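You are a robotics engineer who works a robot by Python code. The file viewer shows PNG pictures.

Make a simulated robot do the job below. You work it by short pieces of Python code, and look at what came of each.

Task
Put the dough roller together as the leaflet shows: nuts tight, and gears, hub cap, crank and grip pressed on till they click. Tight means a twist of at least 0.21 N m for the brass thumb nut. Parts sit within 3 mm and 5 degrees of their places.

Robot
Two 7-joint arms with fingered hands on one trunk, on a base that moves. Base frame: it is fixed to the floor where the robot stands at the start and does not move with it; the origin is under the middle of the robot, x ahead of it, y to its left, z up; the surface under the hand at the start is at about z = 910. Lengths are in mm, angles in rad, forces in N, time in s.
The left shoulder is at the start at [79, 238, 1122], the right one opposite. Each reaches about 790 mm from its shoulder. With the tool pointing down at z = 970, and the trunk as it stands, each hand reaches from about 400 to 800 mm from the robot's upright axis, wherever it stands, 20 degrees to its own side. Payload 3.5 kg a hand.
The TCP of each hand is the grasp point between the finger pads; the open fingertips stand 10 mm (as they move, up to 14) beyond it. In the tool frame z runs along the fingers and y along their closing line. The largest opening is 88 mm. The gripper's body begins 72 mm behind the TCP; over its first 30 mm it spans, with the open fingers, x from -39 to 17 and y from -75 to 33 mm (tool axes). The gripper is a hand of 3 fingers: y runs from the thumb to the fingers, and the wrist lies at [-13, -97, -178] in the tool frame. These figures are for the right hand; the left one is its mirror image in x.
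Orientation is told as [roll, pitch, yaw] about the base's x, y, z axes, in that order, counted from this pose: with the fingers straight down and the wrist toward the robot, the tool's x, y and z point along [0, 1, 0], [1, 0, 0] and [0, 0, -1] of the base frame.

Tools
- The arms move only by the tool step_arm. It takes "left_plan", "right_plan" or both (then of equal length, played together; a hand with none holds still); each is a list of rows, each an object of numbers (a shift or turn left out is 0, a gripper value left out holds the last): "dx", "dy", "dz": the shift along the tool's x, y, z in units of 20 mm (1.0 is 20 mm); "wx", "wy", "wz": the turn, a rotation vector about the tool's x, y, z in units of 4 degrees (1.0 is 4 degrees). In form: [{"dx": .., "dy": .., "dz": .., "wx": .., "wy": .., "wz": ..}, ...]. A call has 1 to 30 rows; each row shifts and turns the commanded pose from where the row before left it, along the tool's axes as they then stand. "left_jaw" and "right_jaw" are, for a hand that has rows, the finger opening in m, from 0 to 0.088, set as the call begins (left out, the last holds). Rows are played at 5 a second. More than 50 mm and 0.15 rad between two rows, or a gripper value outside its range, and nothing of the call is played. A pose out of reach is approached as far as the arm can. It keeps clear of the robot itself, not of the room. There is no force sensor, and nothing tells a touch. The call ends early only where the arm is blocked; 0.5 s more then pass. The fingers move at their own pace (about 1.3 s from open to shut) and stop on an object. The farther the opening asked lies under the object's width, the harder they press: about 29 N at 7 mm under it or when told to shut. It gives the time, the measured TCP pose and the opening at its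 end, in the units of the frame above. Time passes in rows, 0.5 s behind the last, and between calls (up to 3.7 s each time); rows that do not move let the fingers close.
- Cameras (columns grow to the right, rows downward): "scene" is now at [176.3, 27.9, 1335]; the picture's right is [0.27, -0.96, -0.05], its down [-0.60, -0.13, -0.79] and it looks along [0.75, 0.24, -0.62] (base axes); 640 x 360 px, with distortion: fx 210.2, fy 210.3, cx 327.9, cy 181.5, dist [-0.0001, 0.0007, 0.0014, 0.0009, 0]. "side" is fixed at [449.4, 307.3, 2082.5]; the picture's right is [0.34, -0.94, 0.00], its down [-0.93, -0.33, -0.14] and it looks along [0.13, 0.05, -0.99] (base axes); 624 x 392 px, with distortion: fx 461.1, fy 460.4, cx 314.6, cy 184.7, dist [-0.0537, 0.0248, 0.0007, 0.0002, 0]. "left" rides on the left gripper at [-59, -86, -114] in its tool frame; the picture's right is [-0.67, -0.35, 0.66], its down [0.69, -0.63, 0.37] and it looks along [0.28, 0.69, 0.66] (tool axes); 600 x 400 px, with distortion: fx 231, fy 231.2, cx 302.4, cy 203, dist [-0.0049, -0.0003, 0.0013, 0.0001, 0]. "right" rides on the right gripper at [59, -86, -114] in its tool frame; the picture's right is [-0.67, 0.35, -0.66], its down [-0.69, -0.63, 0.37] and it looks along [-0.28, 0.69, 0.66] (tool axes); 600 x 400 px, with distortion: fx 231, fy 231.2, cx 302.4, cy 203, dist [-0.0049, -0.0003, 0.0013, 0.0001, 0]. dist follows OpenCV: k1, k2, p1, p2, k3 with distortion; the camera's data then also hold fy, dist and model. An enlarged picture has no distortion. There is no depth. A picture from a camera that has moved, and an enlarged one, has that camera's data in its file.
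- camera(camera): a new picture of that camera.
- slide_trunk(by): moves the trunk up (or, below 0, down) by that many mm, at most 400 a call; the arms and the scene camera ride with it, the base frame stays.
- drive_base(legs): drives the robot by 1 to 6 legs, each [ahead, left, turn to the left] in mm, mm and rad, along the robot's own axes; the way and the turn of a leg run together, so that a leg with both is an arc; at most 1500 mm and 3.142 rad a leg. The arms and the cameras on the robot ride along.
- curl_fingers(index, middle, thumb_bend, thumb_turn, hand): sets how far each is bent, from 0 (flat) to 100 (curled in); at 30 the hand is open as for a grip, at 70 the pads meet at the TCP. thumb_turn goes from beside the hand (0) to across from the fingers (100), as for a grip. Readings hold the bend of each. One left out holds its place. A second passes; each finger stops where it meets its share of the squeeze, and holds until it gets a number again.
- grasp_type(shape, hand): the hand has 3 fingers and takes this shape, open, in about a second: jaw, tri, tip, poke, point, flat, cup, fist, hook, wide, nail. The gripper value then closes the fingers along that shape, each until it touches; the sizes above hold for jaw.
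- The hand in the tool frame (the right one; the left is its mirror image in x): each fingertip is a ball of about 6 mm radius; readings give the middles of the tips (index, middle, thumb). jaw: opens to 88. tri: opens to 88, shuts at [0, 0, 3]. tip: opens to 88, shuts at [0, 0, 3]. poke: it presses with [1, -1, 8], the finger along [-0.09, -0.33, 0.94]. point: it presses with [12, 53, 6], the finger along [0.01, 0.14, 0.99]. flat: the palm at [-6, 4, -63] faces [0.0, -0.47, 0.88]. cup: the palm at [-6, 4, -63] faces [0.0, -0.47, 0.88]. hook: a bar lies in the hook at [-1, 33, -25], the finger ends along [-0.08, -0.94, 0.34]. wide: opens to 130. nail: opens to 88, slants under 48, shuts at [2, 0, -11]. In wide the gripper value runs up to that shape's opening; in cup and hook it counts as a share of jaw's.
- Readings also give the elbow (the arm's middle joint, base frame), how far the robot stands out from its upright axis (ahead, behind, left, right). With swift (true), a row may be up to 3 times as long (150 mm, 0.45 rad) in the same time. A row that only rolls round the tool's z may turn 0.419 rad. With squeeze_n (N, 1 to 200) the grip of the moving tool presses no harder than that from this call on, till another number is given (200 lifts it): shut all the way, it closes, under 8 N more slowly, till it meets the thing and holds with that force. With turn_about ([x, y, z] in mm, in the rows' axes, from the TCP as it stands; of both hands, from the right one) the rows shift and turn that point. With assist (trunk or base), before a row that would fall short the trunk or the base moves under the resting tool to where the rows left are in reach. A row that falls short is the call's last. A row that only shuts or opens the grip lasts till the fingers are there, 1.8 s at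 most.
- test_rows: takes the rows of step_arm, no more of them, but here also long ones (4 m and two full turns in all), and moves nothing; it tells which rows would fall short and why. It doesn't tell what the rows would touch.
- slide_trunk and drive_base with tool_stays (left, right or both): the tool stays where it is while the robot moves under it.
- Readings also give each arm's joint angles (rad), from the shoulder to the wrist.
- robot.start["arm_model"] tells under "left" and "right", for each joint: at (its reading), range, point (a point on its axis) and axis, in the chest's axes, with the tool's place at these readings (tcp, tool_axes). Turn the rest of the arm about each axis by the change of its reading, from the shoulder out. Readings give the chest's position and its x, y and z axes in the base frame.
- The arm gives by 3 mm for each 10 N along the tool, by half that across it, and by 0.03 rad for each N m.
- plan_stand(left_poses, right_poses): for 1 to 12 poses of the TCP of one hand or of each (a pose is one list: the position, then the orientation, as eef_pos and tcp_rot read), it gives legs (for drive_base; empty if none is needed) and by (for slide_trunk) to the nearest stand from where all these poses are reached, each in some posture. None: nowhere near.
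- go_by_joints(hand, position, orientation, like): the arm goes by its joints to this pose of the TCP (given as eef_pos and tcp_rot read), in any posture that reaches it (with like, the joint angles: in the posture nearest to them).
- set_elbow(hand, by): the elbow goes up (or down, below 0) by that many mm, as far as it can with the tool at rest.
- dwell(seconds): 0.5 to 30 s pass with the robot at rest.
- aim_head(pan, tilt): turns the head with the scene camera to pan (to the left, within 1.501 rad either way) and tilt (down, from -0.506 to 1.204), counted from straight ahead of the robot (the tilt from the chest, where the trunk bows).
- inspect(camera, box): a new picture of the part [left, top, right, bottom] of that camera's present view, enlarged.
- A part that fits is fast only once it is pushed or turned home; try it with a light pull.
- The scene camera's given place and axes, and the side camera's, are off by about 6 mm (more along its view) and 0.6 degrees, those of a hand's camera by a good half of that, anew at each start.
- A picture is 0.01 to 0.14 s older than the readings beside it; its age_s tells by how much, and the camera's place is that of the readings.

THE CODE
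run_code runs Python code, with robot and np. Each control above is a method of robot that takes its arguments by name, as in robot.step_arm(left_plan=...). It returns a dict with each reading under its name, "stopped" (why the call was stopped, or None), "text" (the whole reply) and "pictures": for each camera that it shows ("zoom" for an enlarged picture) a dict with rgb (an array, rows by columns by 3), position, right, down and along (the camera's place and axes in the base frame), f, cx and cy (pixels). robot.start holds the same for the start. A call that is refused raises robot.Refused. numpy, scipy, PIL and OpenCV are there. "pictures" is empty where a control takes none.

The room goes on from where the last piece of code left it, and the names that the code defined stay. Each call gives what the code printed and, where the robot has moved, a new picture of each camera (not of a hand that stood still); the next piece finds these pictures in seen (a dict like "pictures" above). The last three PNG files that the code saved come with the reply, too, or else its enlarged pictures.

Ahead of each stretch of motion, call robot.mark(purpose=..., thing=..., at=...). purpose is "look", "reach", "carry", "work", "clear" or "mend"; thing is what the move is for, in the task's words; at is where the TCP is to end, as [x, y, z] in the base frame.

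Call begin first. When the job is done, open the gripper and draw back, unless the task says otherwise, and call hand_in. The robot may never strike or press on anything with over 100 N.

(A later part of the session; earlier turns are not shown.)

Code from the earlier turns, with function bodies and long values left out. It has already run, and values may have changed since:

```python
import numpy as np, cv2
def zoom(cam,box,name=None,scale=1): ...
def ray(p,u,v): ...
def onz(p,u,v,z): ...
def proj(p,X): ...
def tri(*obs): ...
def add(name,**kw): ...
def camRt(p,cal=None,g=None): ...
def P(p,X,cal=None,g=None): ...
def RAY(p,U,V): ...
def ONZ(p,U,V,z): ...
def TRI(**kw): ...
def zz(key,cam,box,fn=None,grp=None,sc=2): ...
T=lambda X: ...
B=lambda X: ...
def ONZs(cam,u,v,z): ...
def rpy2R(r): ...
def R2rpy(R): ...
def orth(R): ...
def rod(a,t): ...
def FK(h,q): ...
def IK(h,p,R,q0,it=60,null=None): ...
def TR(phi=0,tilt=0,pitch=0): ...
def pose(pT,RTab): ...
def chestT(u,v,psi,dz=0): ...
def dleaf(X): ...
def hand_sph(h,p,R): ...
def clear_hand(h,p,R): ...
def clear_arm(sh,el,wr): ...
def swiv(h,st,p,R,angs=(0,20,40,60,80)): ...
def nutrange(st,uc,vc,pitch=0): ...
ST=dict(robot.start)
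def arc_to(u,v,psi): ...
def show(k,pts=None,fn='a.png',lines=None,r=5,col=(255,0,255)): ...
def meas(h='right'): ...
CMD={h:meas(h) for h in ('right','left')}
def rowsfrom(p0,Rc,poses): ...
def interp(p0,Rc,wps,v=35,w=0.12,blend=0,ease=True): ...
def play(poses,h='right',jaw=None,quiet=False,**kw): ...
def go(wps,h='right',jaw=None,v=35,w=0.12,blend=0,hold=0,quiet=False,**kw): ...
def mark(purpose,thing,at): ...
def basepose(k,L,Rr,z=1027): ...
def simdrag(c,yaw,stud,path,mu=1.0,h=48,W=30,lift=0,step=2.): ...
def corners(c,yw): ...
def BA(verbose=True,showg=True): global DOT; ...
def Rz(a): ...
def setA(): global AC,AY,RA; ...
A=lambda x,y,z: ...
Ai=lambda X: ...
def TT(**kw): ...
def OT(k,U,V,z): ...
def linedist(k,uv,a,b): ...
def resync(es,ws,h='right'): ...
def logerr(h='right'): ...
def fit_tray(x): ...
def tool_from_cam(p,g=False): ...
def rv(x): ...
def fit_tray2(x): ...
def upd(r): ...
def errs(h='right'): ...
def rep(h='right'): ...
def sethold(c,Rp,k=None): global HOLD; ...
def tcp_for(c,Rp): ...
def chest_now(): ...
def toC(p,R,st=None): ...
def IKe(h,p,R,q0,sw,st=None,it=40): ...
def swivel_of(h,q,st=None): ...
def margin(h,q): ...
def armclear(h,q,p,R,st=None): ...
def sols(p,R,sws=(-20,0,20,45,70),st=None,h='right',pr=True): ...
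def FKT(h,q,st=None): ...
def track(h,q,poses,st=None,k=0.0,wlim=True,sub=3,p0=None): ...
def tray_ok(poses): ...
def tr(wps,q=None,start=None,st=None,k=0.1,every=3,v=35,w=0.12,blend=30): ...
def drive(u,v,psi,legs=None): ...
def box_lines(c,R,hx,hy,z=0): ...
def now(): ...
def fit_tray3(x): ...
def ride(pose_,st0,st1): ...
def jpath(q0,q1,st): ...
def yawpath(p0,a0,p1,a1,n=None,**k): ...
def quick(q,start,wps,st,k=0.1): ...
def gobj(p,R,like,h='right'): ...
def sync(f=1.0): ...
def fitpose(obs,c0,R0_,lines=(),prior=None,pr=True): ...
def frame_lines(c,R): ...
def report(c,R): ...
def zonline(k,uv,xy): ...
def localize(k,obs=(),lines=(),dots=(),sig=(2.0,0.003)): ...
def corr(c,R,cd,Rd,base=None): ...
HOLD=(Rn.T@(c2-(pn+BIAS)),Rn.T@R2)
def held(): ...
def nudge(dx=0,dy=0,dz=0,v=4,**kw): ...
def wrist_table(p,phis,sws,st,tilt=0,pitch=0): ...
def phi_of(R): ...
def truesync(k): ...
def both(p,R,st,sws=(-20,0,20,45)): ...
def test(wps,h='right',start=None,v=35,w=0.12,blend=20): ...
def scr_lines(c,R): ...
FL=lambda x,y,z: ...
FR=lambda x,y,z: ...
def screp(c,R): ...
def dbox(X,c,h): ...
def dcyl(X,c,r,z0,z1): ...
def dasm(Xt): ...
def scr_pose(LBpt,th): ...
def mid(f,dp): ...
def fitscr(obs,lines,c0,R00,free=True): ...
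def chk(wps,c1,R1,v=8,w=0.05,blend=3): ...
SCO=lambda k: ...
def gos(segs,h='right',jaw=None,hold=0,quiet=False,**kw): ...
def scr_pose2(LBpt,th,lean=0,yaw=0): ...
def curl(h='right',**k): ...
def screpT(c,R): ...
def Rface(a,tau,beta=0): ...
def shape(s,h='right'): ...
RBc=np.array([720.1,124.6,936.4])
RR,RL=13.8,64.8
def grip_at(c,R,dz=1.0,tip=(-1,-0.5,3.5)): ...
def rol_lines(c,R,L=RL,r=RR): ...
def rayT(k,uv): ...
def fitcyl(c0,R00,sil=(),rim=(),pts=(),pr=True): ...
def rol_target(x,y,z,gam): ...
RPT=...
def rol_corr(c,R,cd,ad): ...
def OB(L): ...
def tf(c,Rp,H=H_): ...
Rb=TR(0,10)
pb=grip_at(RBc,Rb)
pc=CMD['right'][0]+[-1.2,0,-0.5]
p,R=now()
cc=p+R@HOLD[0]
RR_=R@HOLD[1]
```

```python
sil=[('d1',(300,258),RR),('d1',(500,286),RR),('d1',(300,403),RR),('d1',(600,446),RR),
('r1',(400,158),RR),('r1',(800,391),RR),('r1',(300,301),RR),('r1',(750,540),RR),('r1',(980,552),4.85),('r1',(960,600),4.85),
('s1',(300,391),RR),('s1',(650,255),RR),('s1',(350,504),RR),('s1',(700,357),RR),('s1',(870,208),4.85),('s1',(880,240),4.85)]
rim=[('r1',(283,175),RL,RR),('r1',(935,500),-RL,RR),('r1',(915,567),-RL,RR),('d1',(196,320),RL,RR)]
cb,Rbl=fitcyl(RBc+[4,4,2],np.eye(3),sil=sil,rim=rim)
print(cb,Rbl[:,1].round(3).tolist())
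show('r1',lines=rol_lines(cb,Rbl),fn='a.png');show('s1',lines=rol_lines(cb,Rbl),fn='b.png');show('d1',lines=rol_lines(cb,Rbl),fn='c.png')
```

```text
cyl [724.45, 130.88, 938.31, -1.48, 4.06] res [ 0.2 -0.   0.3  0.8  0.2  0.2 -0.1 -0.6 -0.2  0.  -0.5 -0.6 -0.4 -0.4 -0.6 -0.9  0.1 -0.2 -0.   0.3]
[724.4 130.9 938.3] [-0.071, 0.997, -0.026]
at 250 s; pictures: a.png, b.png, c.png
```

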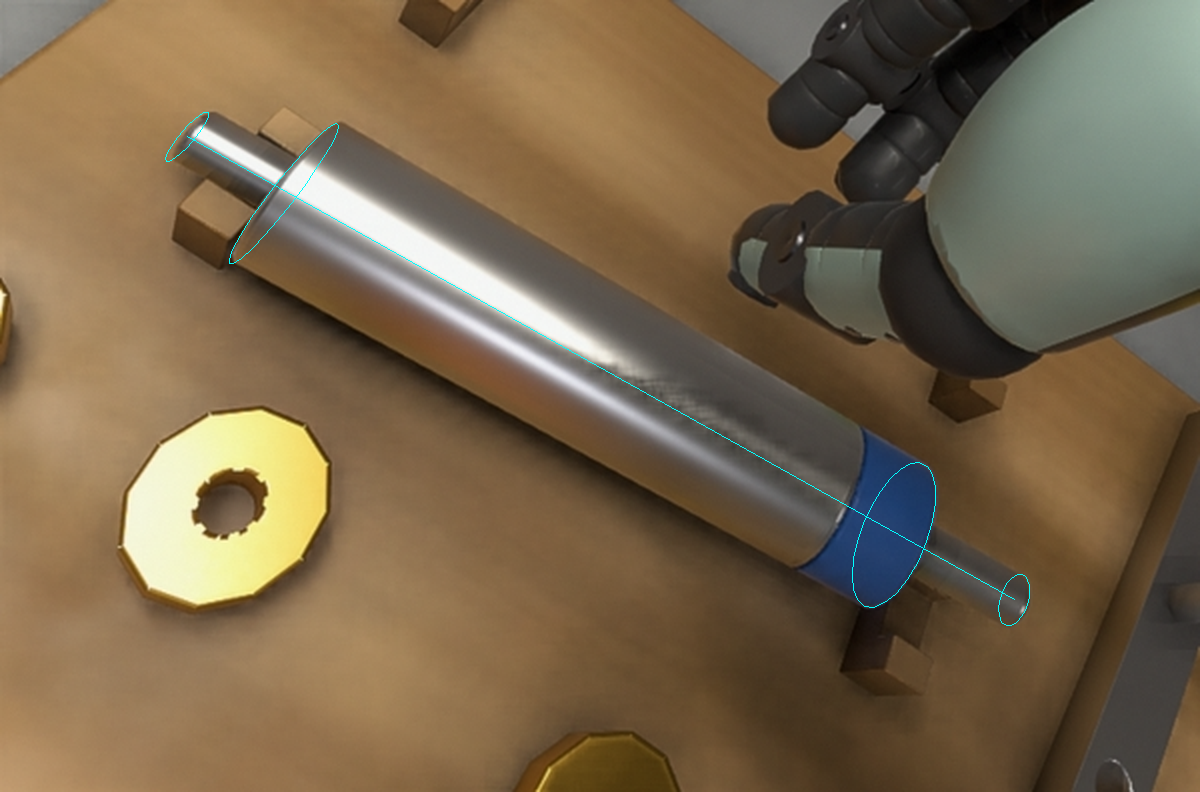

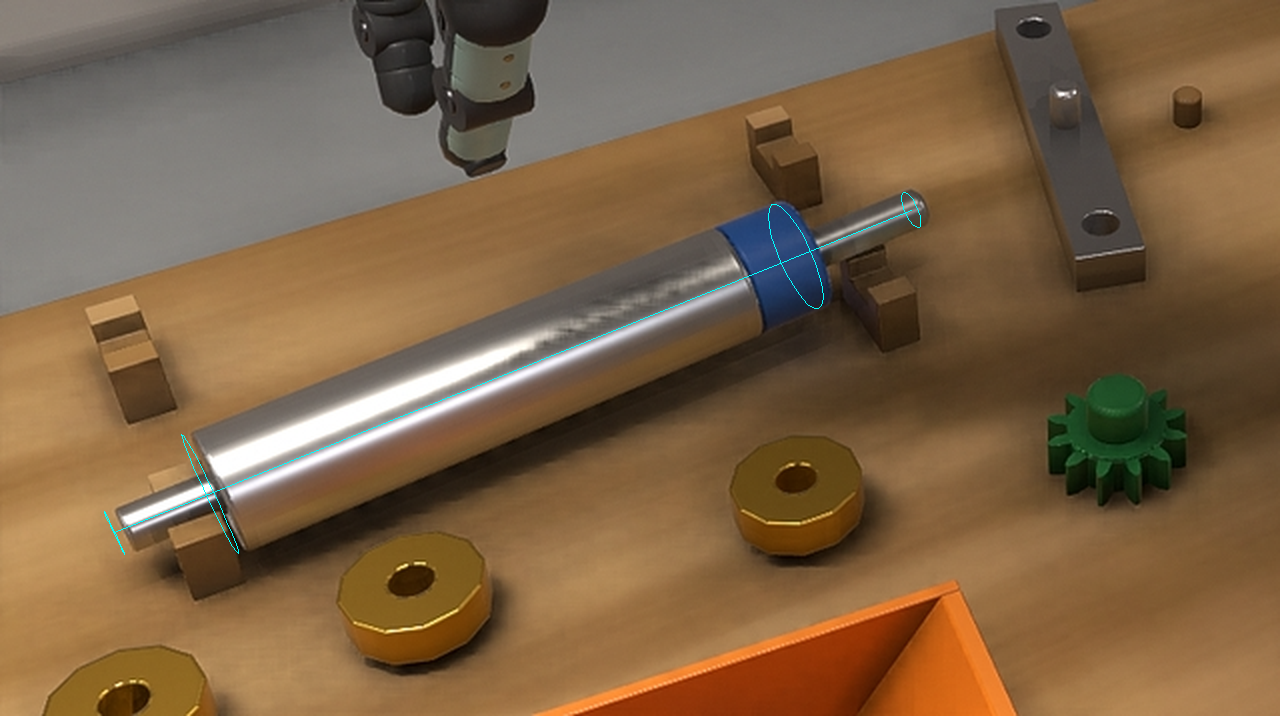

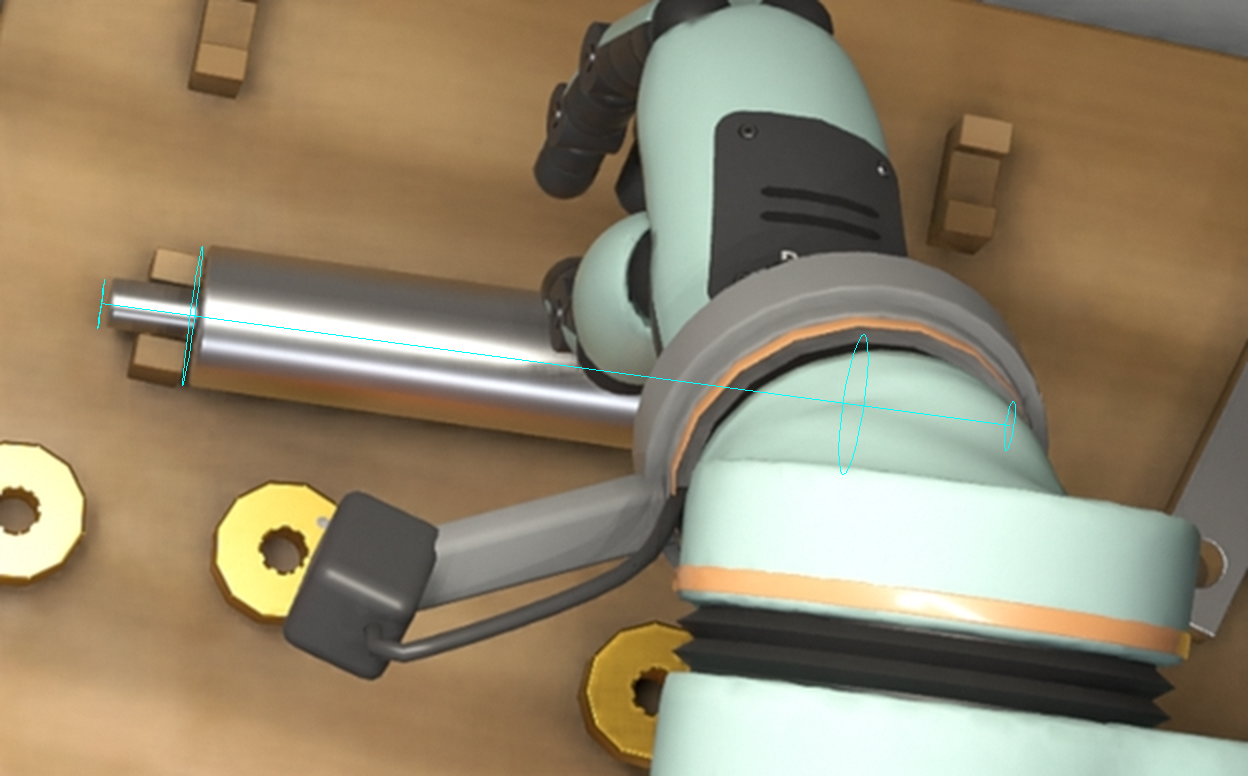

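```python
cb=np.array([724.5,130.0,938.3])
Rb=Rbl@TR(0,7); pb=grip_at(cb+[0,-0.7,0],Rb,dz=-3.5)
mark('mend','blue roller',pb)
pc=pb-np.array([0.3,1.8,0])
go([(pc+[0,0,32],Rb),(pc,Rb)],v=13,jaw=44,blend=6,hold=1)
p,R=now(); print(p-pb,[ (Rbl.T@(p+R@np.array(t)-cb)).round(1) for t in ST['right_fingertips']])
zz('r1','right',[130,130,440,380]); show('r1',lines=rol_lines(cb,Rbl),fn='a.png')
```

```text
t=251.6 right cmd [724.7 128.2 938.4] err [-0.4  3.1  0.8] [0.13, -0.11, 0.06] eeferr [-1.3  3.7  0.5] w 41.8 elb [ 486. -157. 1074.] q [1.11, 1.12, -0.78, 1.93, 1.39, -1.61, 1.62] 
[-0.7  1.3  0.8] [array([28.3,  6.9, -2.6]), array([28.5, -8.6, -3.5]), array([-28.5,   1.1,  -2. ])]
at 252 s; pictures: scene, right, side, a.png
```

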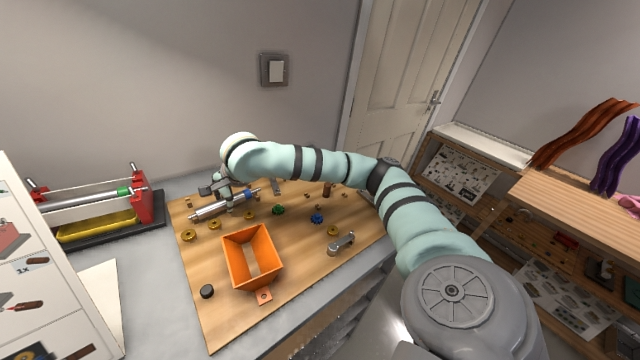

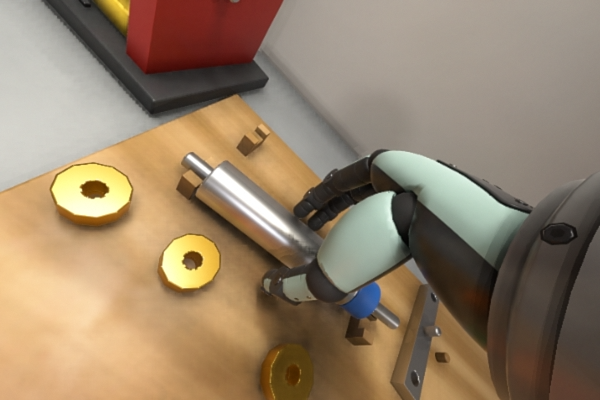

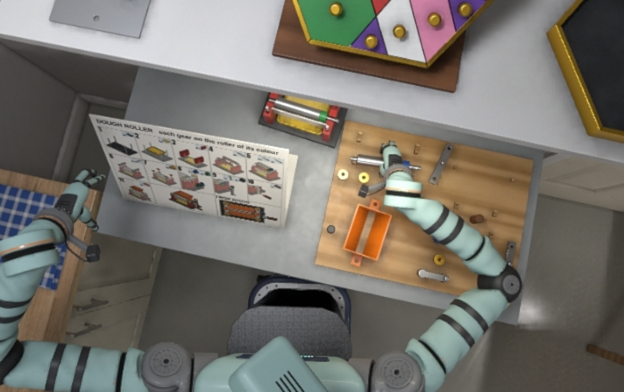

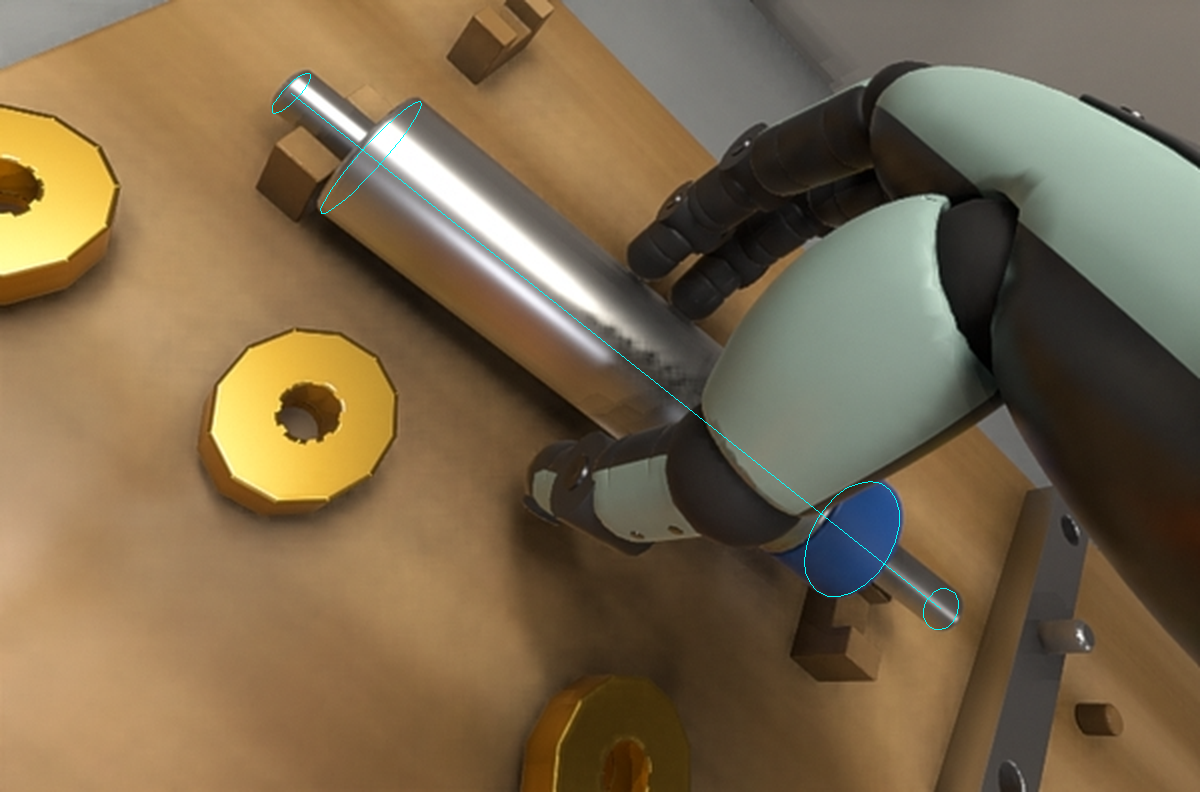

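```python
pc=CMD['right'][0]+[0,-0.7,-0.7]
go([(pc,Rb)],jaw=12,hold=5,squeeze_n=28)
p,R=now(); print(ST['right_fingertips'],[ (Rbl.T@(p+R@np.array(t)-cb)).round(1) for t in ST['right_fingertips']])
zz('r1','right',[130,130,440,380]); show('r1',lines=rol_lines(cb,Rbl),fn='a.png')
zz('s1','scene',[180,170,290,235]); show('s1',lines=rol_lines(cb,Rbl),fn='b.png')
```

```text
t=253.1 right cmd [724.7 127.5 937.7] err [-0.1  0.8 -0.1] [0.14, -0.06, 0.15] eeferr [-2.   3.1  0.4] w 20.6 elb [ 485. -155. 1074.] q [1.1, 1.13, -0.78, 1.93, 1.39, -1.61, 1.61] 
[[1.0, 16.7, 3.2], [-8.6, 17.3, 3.1], [-0.5, -16.7, 1.8]] [array([16.6, -0.2, -3.8]), array([17.3, -9.8, -4.9]), array([-16.8,  -2. ,  -2.7])]
at 253 s; pictures: scene, right, side, a.png, b.png
```

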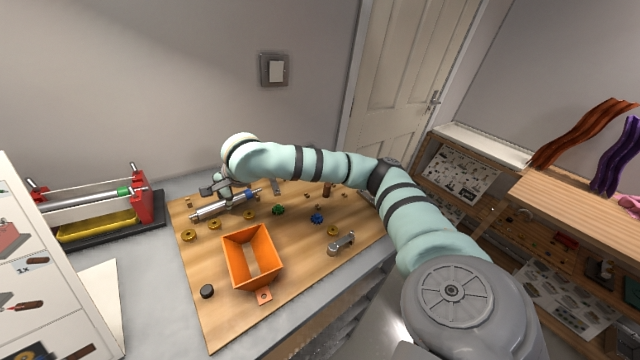

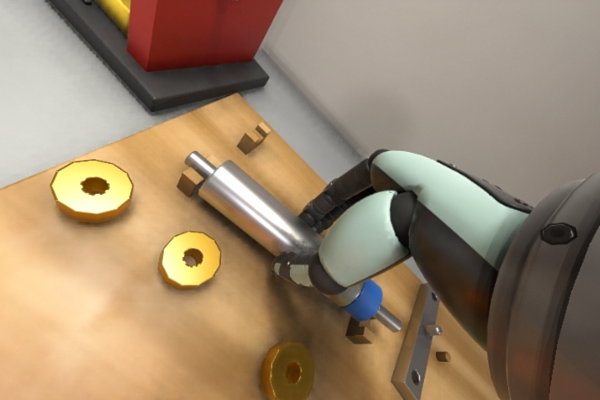

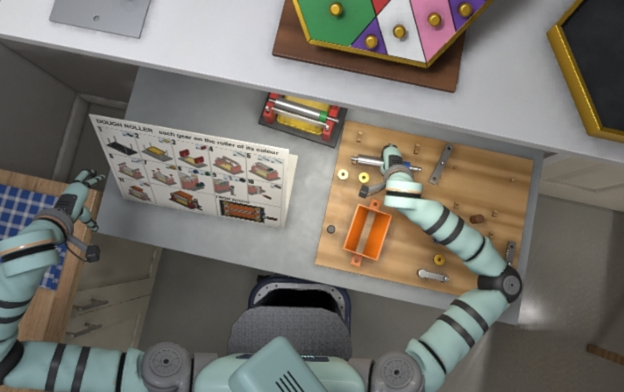

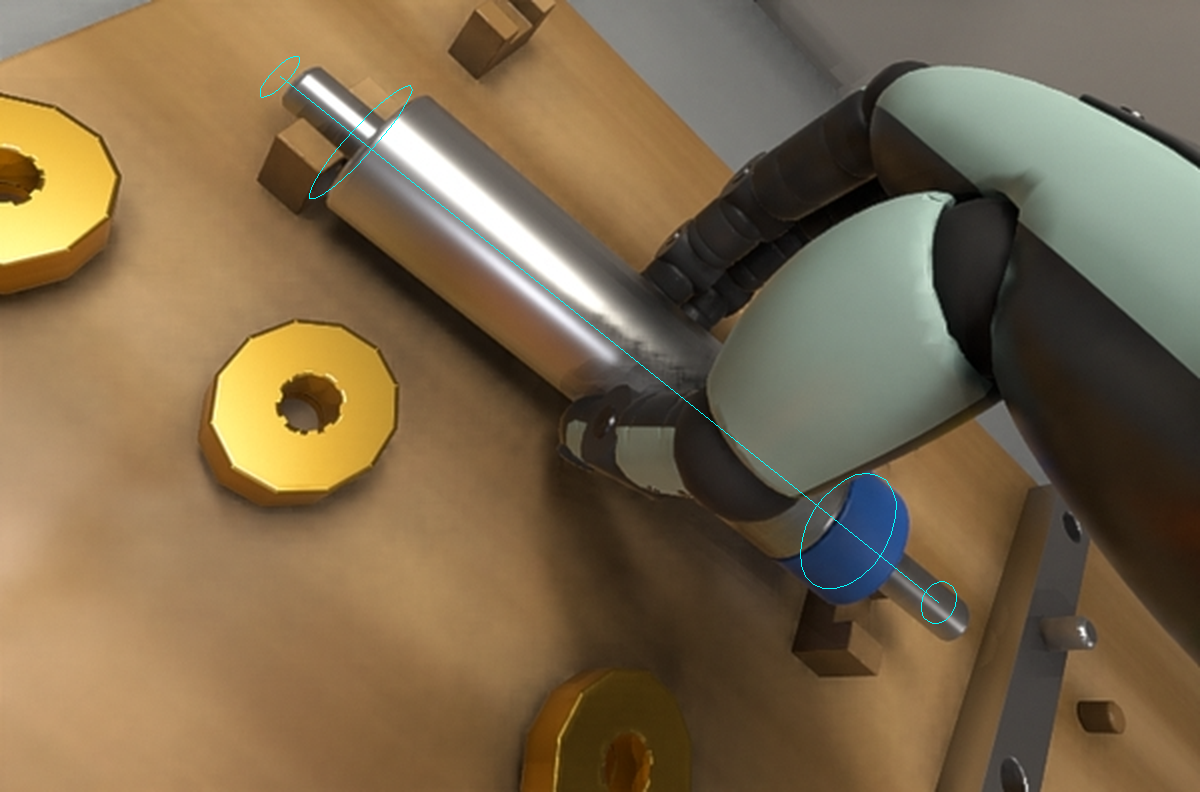

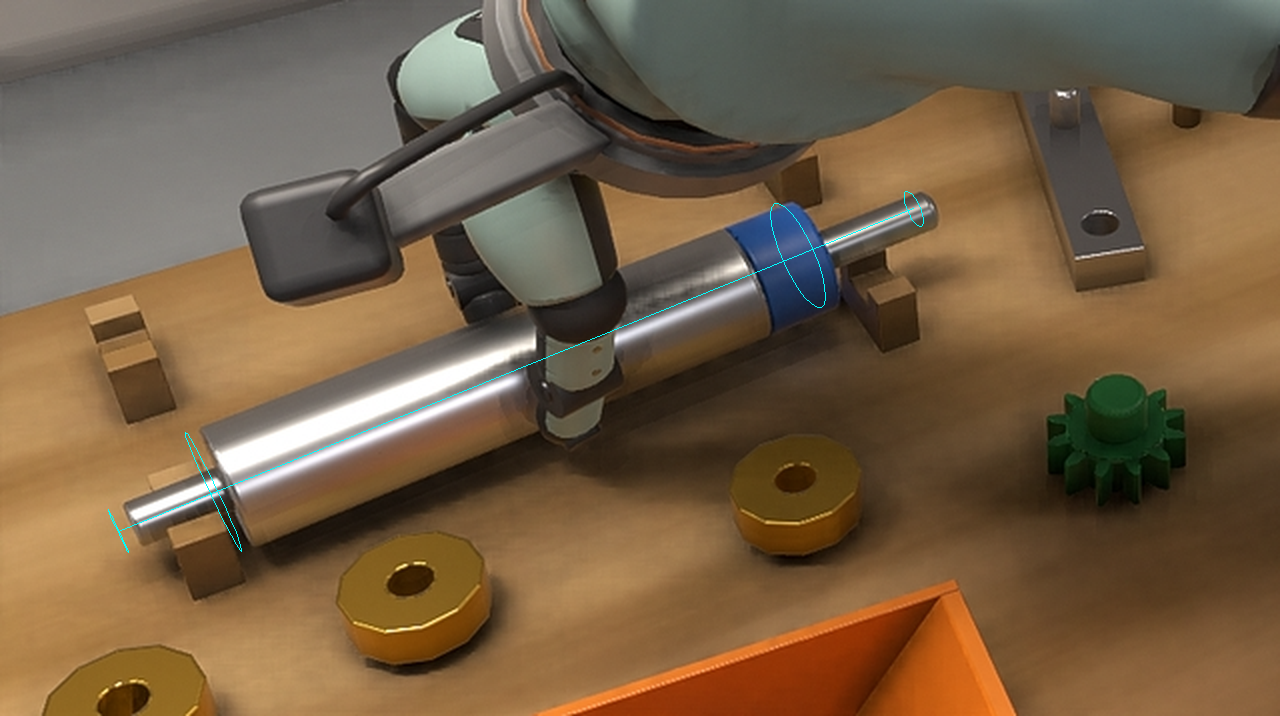

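```python
cb2=cb-2.6*Rbl[:,1]; sethold(cb2,Rbl)
mark('carry','blue roller',tcp_for(*rol_target(14.2,-0.2,1008,7))[0])
go([(pc+[0,0,22],Rb)],v=5)
p,R=now(); cc=p+R@HOLD[0]; RR_=R@HOLD[1]; print(ST['right_fingertips'])
zz('r1','right',[130,130,440,380]); show('r1',lines=rol_lines(cc,RR_),fn='a.png')
zz('s1','scene',[180,160,290,225]); show('s1',lines=rol_lines(cc,RR_),fn='b.png')
```

```text
t=254.5 right cmd [724.7 127.5 959.7] err [ 2.4  1.2 -1.1] [0.15, -0.04, -0.03] eeferr [-0.5  1.9 -1.4] w 20.5 elb [ 489. -156. 1086.] q [1.15, 1.14, -0.77, 1.93, 1.45, -1.64, 1.62] 
[[1.0, 16.7, 3.2], [-8.6, 17.3, 3.1], [-0.5, -16.7, 1.8]]
at 255 s; pictures: scene, right, side, a.png, b.png
```

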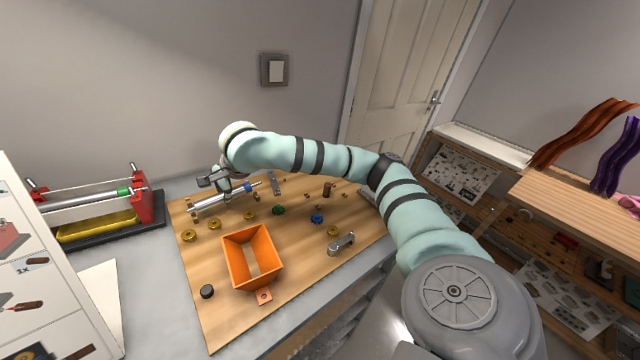

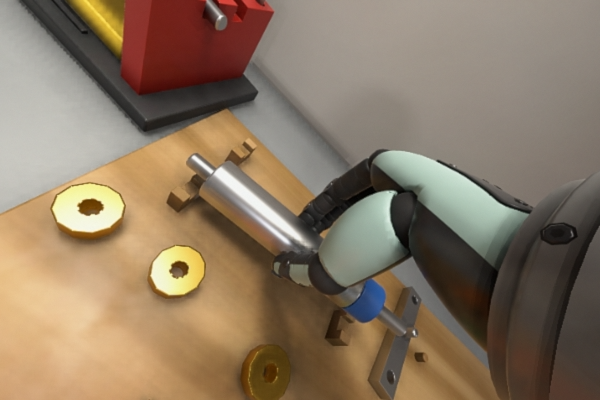

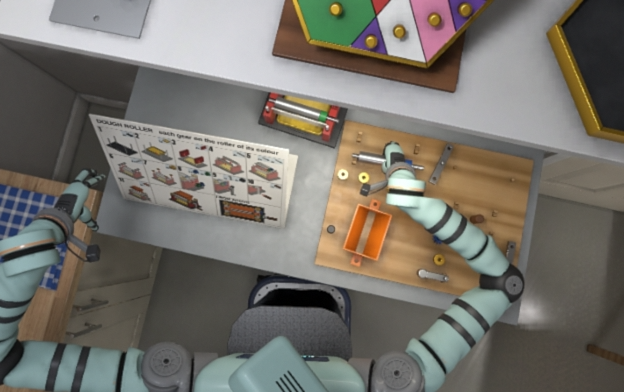

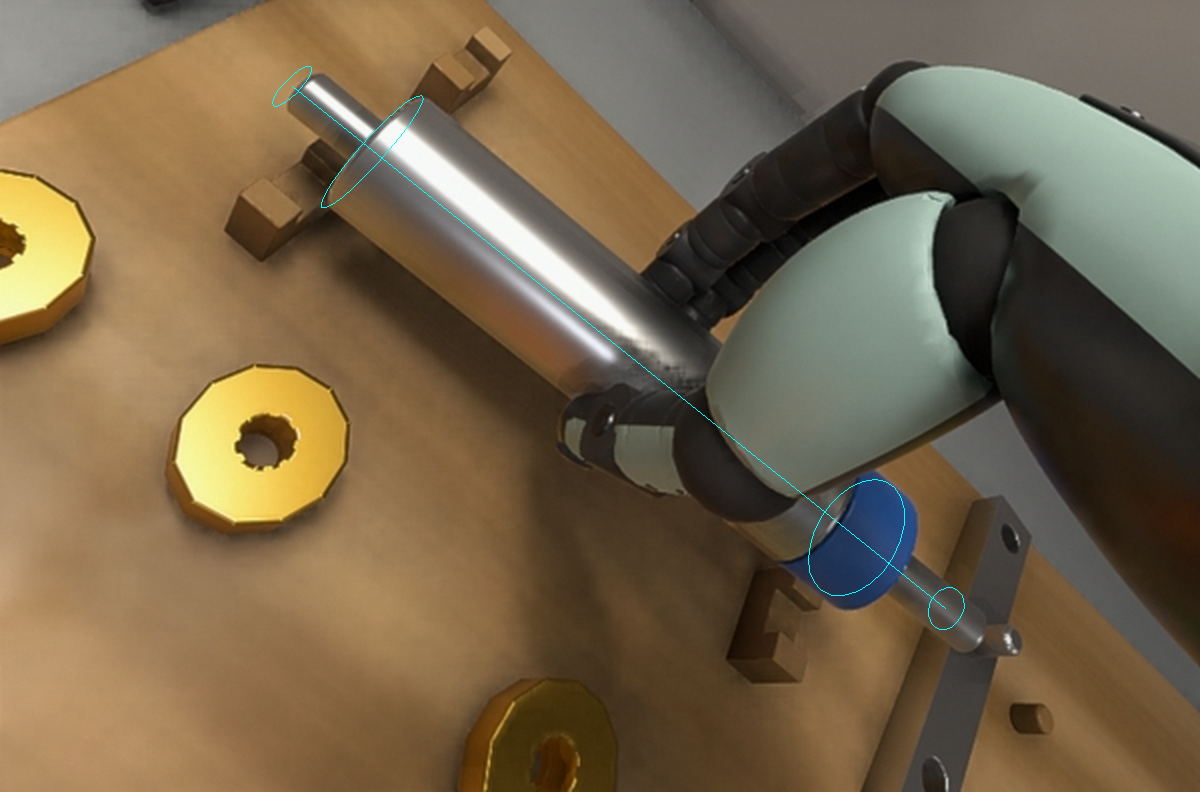

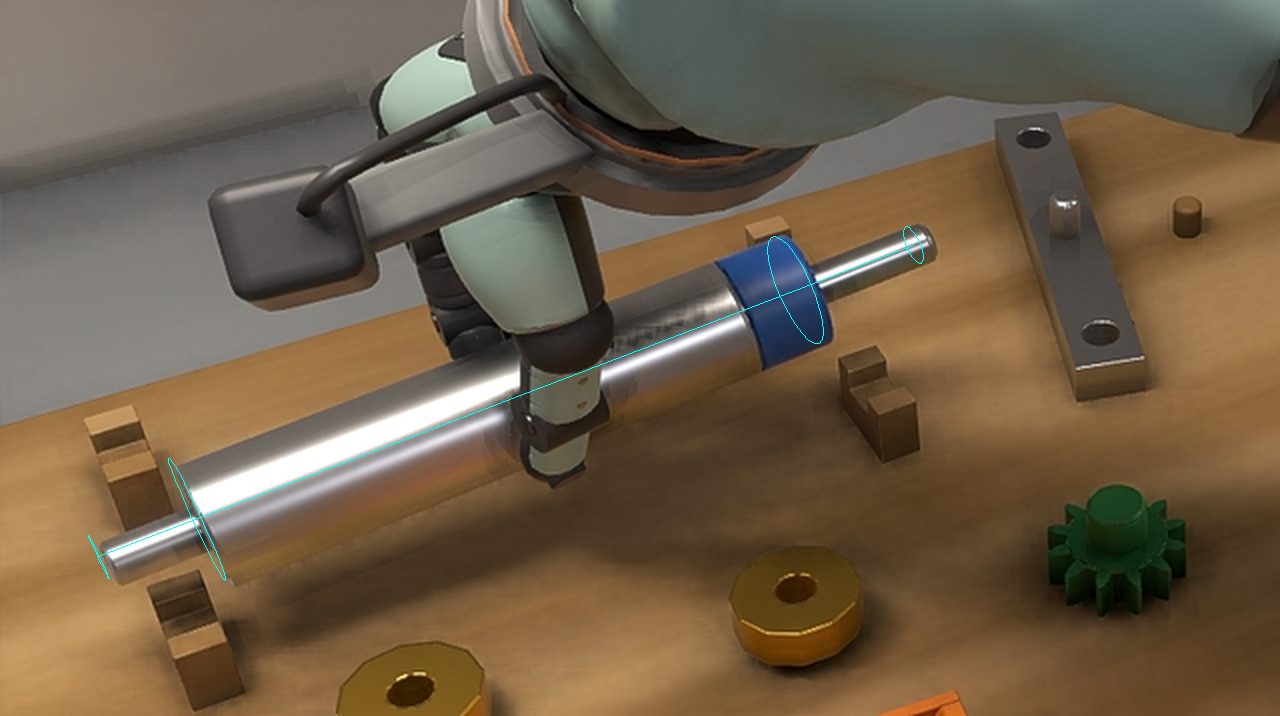

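```python
sil=[('r1',(480,147),RR),('r1',(620,258),RR),('r1',(380,251),RR),('r1',(540,380),RR),('r1',(945,582),4.85),('r1',(920,622),4.85),('r1',(355,100),4.85),('r1',(320,136),4.85),
('s1',(250,444),RR),('s1',(680,275),RR),('s1',(300,555),RR),('s1',(700,394),RR)]
rim=[('r1',(375,138),RL,RR),('r1',(917,525),-RL,RR),('r1',(895,582),-RL,RR)]
c1,R1=fitcyl(cc,RR_,sil=sil,rim=rim); sethold(c1,R1); print(HOLD[0],HOLD[1][:,1].round(3).tolist())
show('r1',lines=rol_lines(c1,R1),fn='a.png')
def lev(R):  # roller frame with x horizontal, same axis
    a=R[:,1]; x=np.cross(a,[0,0,1]); x/=np.linalg.norm(x); return np.c_[x,a,np.cross(x,a)]
R1=lev(R1); sethold(c1,R1)
w2b=[tcp_for([755,135,1010],Rz(0)),tcp_for(*rol_target(-2,-178,1032,4)),tcp_for(*rol_target(4,-25,1032,6)),tcp_for(*rol_target(14.2,-0.2,1021,6))]
test(w2b,v=25,blend=10); tr(w2b+[tcp_for(*rol_target(14.2,-0.2,1008,6))],every=3,v=25,blend=10)
for p,R in interp(*CMD['right'],w2b,v=25,blend=10):
    X=p+(HOLD[0]+RPT@HOLD[1].T)@R.T; tips=p+np.array(ST['right_fingertips'])@R.T
    print(Ai(p).round(0),[float(x.min().round(0)) for x in dasm(X)],[float(x.min().round(0)) for x in dasm(tips)])
```

```text
cyl [727.83, 127.19, 957.86, -5.16, -4.4] res [ 0.2  0.9  0.5  0.7  0.6 -0.3  0.6 -0.5 -1.3 -0.9 -0.6  0.3  0.2  0.2  0.1]
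[-1.6  0.6  0.6] [0.974, 0.079, 0.213]
14 rows: every row is in reach | hand clr 48
    k 0.0 e0.00 st0.19 c48 [1.7, 0.4, -0.9, 0.7, 1.4, -1.6, 1.4]
    k 0.1 e0.00 st0.19 c48 [1.7, 0.4, -0.9, 0.7, 1.4, -1.6, 1.4]
    k 0.3 e0.00 st0.19 c48 [1.7, 0.4, -0.9, 0.7, 1.4, -1.6, 1.4]
   0 [731. 129. 970.] [1.17, 1.14, -0.77, 1.89, 1.47, -1.63, 1.59] e 0.0 sw -12 elb [ 491. -153. 1089.] clr 89
   3 [ 771.  153. 1020.] [1.32, 1.05, -0.77, 1.66, 1.57, -1.63, 1.54] e 0.0 sw -16 elb [ 515. -121. 1109.] clr 109
   6 [ 799.  214. 1033.] [1.5, 0.84, -0.86, 1.4, 1.58, -1.7, 1.6] e 0.0 sw -17 elb [ 544.  -51. 1124.] clr 80
   9 [ 810.  286. 1033.] [1.61, 0.63, -0.91, 1.16, 1.53, -1.69, 1.6] e 0.0 sw -18 elb [ 555.   20. 1133.] clr 50
   12 [ 828.  351. 1020.] [1.72, 0.37, -0.92, 0.76, 1.44, -1.56, 1.46] e 0.0 sw -19 elb [ 547.  103. 1141.] clr 48
   13 [ 829.  353. 1009.] [1.7, 0.36, -0.93, 0.75, 1.42, -1.53, 1.45] e 0.0 sw -19 elb [ 546.  105. 1136.] clr 46
   maxerr 0.0 maxstep 0.16 minclr 46
[ -61. -231.  970.] [67.0, 74.0] [143.0, 148.0]
[ -50. -227.  990.] [61.0, 67.0] [138.0, 144.0]
[ -38. -221. 1009.] [56.0, 61.0] [132.0, 139.0]
[ -25. -206. 1019.] [43.0, 47.0] [119.0, 127.0]
[ -12. -189. 1027.] [33.0, 37.0] [104.0, 112.0]
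[  -3. -169. 1033.] [30.0, 36.0] [88.0, 92.0]
[  -1. -146. 1033.] [21.0, 27.0] [67.0, 70.0]
[  -1. -123. 1033.] [21.0, 26.0] [47.0, 49.0]
[   0. -100. 1033.] [21.0, 25.0] [34.0, 31.0]
[   1.  -76. 1033.] [21.0, 25.0] [29.0, 22.0]
[   2.  -53. 1033.] [21.0, 24.0] [30.0, 25.0]
[   3.  -30. 1033.] [20.0, 23.0] [42.0, 41.0]
[   9.   -9. 1026.] [14.0, 16.0] [56.0, 58.0]
[  14.    1. 1022.] [10.0, 15.0] [64.0, 67.0]
at 255 s; pictures: scene, side, a.png
```

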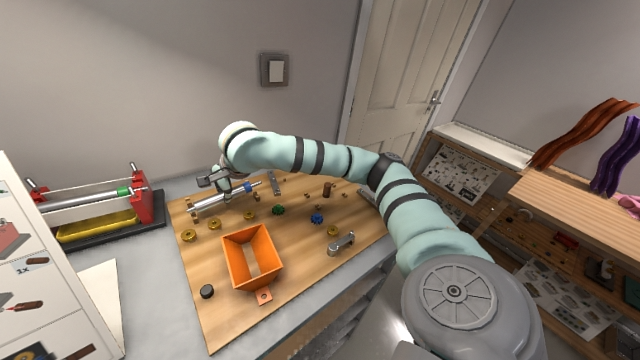

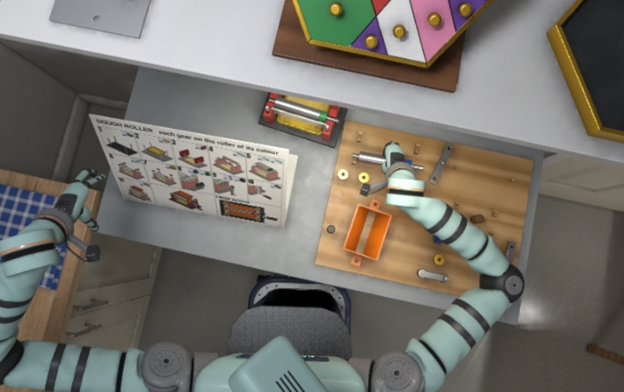

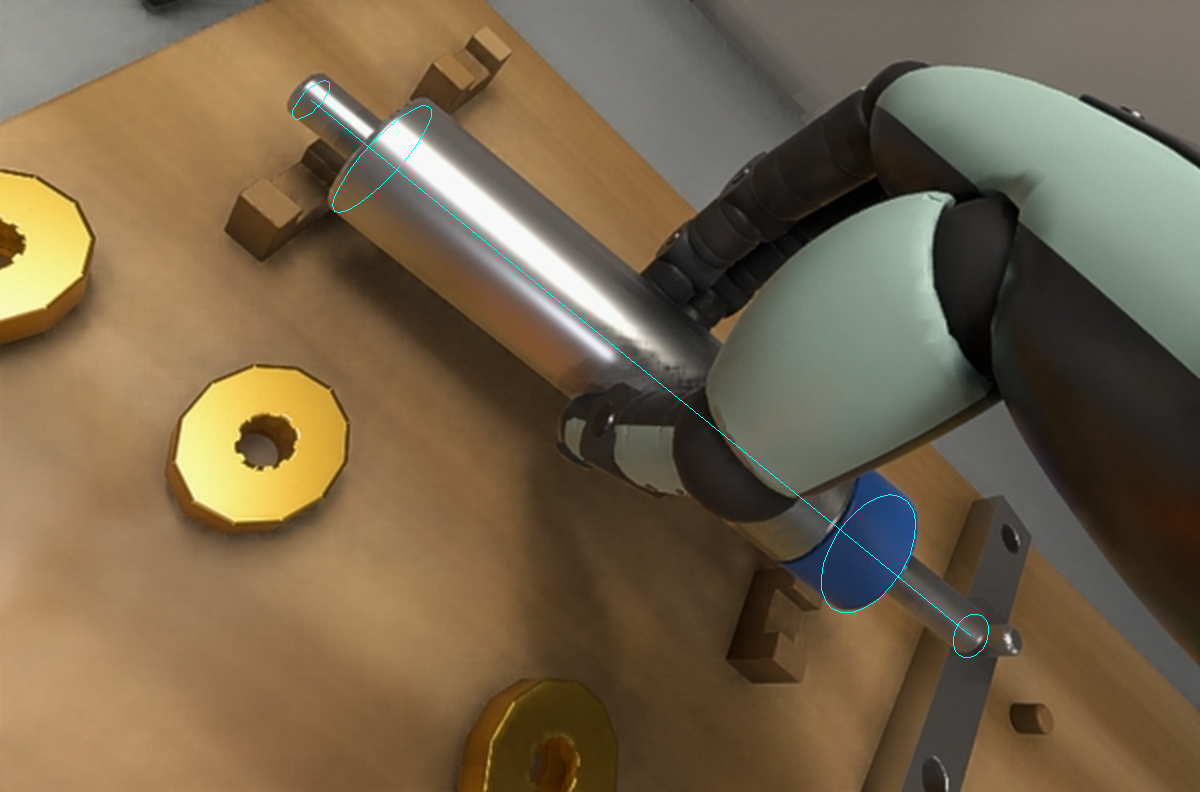

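```python
zz('d1','side',[345,135,435,195]); show('d1',lines=rol_lines(c1,R1),fn='a.png'); show('s1',lines=rol_lines(c1,R1),fn='b.png')
zz('r1b','right',[320,255,430,350]); show('r1b',lines=rol_lines(c1,R1),fn='c.png')
```

```text
at 255 s; pictures: a.png, b.png, c.png
```

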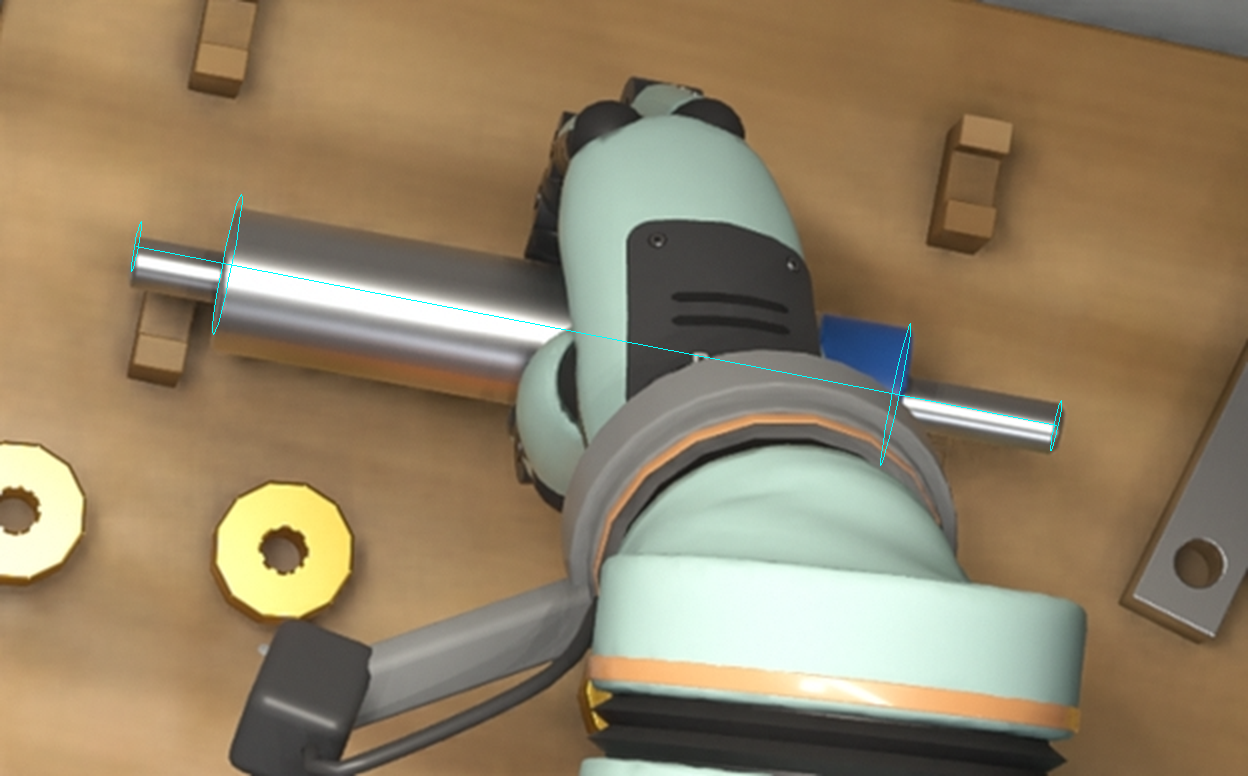

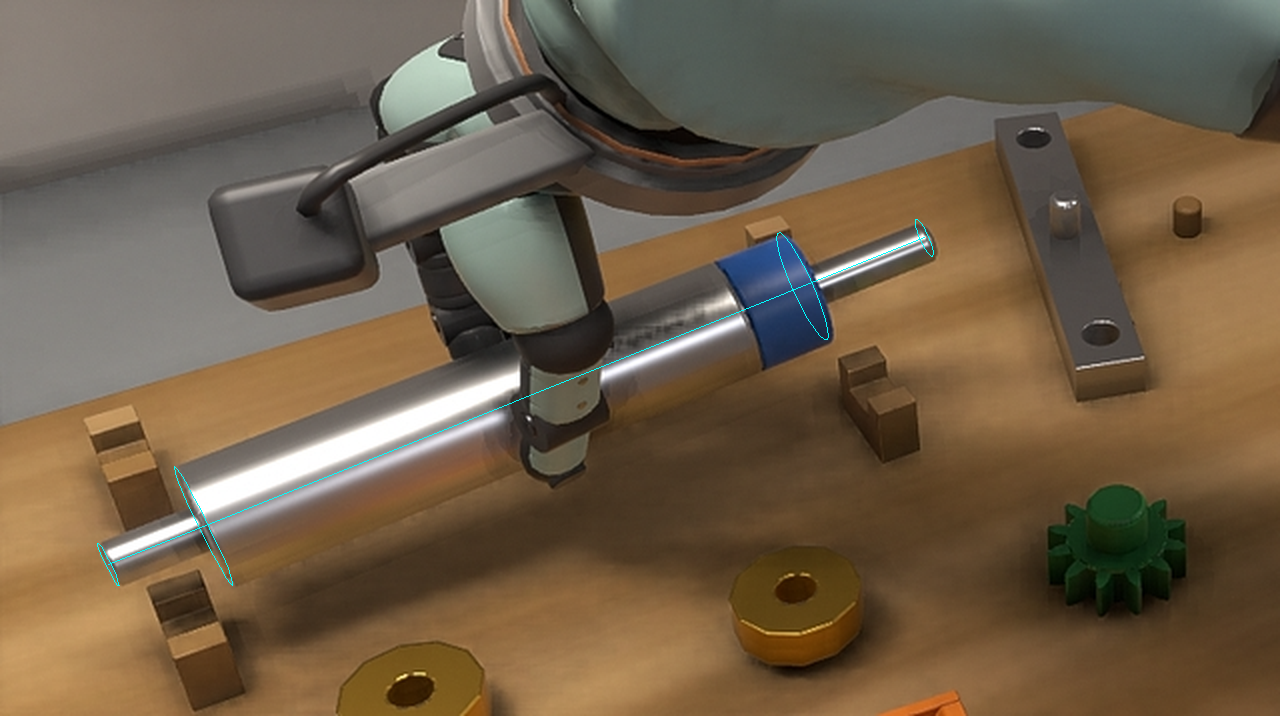

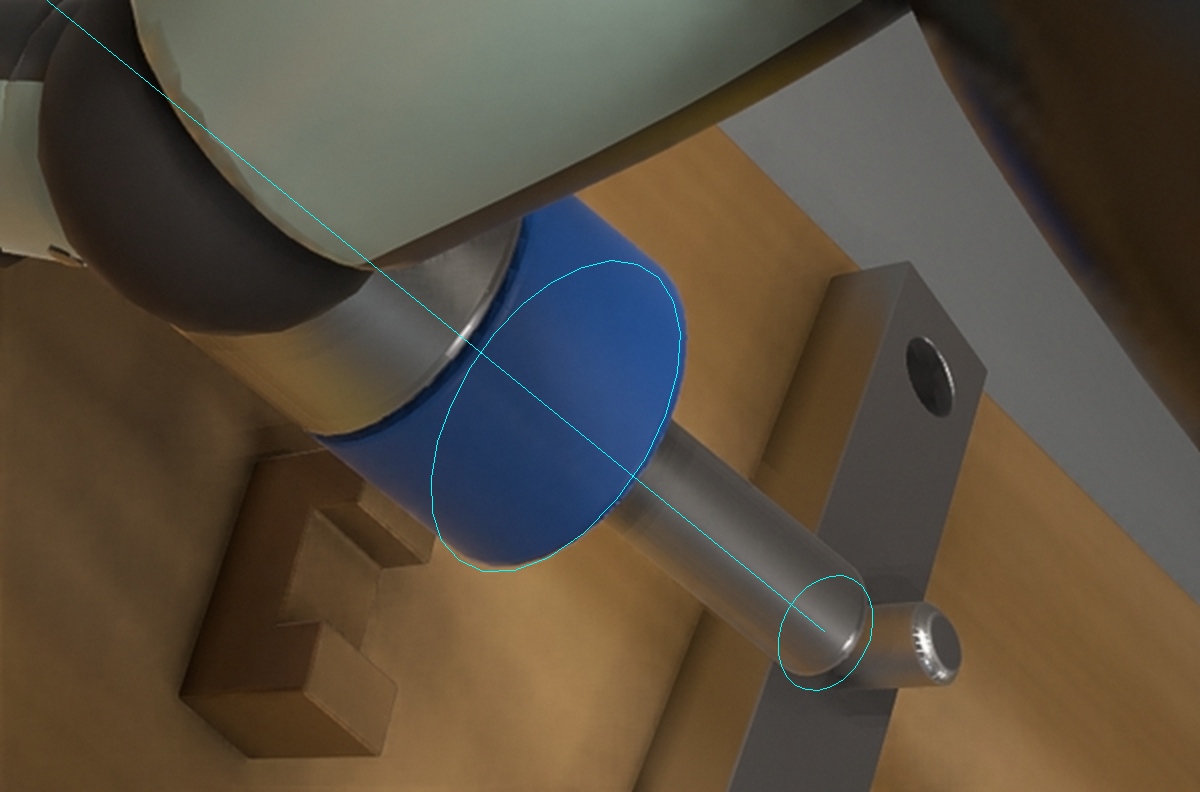

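```python
sil=[('r1',(480,147),RR),('r1',(620,258),RR),('r1',(380,251),RR),('r1',(540,380),RR),('r1',(355,100),4.85),('r1',(320,136),4.85),
('r1b',(750,482),4.85),('r1b',(680,580),4.85),('r1b',(620,231),RR),('r1b',(380,490),RR),
('d1',(300,220),RR),('d1',(500,253),RR),('d1',(300,367),RR),('d1',(480,397),RR),('d1',(1000,393),4.85),('d1',(1000,442),4.85),('d1',(180,246),4.85),('d1',(180,294),4.85)]
rim=[('r1',(375,138),RL,RR),('r1b',(686,345),-RL,RR),('r1b',(640,472),-RL,RR)]
c1,R1=fitcyl(c1,R1,sil=sil,rim=rim); R1=lev(R1); sethold(c1,R1); print(HOLD[0],HOLD[1][:,1].round(3).tolist())
w2b=[tcp_for([755,135,1010],Rz(0)),tcp_for(*rol_target(-2,-178,1033,4)),tcp_for(*rol_target(4,-25,1033,6)),tcp_for(*rol_target(14.2,-0.2,1022,6))]
go(w2b[:1],v=18)
p,R=now(); cc=p+R@HOLD[0]; RR_=R@HOLD[1]; print(ST['right_fingertips'])
zz('r1','right',[130,130,440,380]); show('r1',lines=rol_lines(cc,RR_),fn='a.png')
zz('r1b','right',[320,255,430,350]); show('r1b',lines=rol_lines(cc,RR_),fn='b.png')
```

```text
cyl [725.63, 127.63, 961.06, 1.93, 1.54] res [-0.4  0.3  0.   0.4  0.3 -0.7  0.5 -0.5  0.5 -0.4 -0.3  0.   0.5  0.2 -0.9  0.4 -0.2 -0.4 -1.  -0.5 -0.9]
[-0.7 -1.5 -2.5] [0.982, 0.052, 0.18]
t=256.0 right cmd [ 756.5  136.3 1007.7] err [0.5 1.3 0.4] [-0.16, -0.15, 0.05] eeferr [-0.7  0.3 -1.2] w 18.1 elb [ 500. -140. 1102.] q [1.25, 1.11, -0.73, 1.78, 1.55, -1.64, 1.55] 
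[[5.5, 16.4, 3.8], [-9.7, 17.3, 2.9], [-3.6, -15.4, 2.0]]
at 256 s; pictures: scene, right, side, a.png, b.png
```

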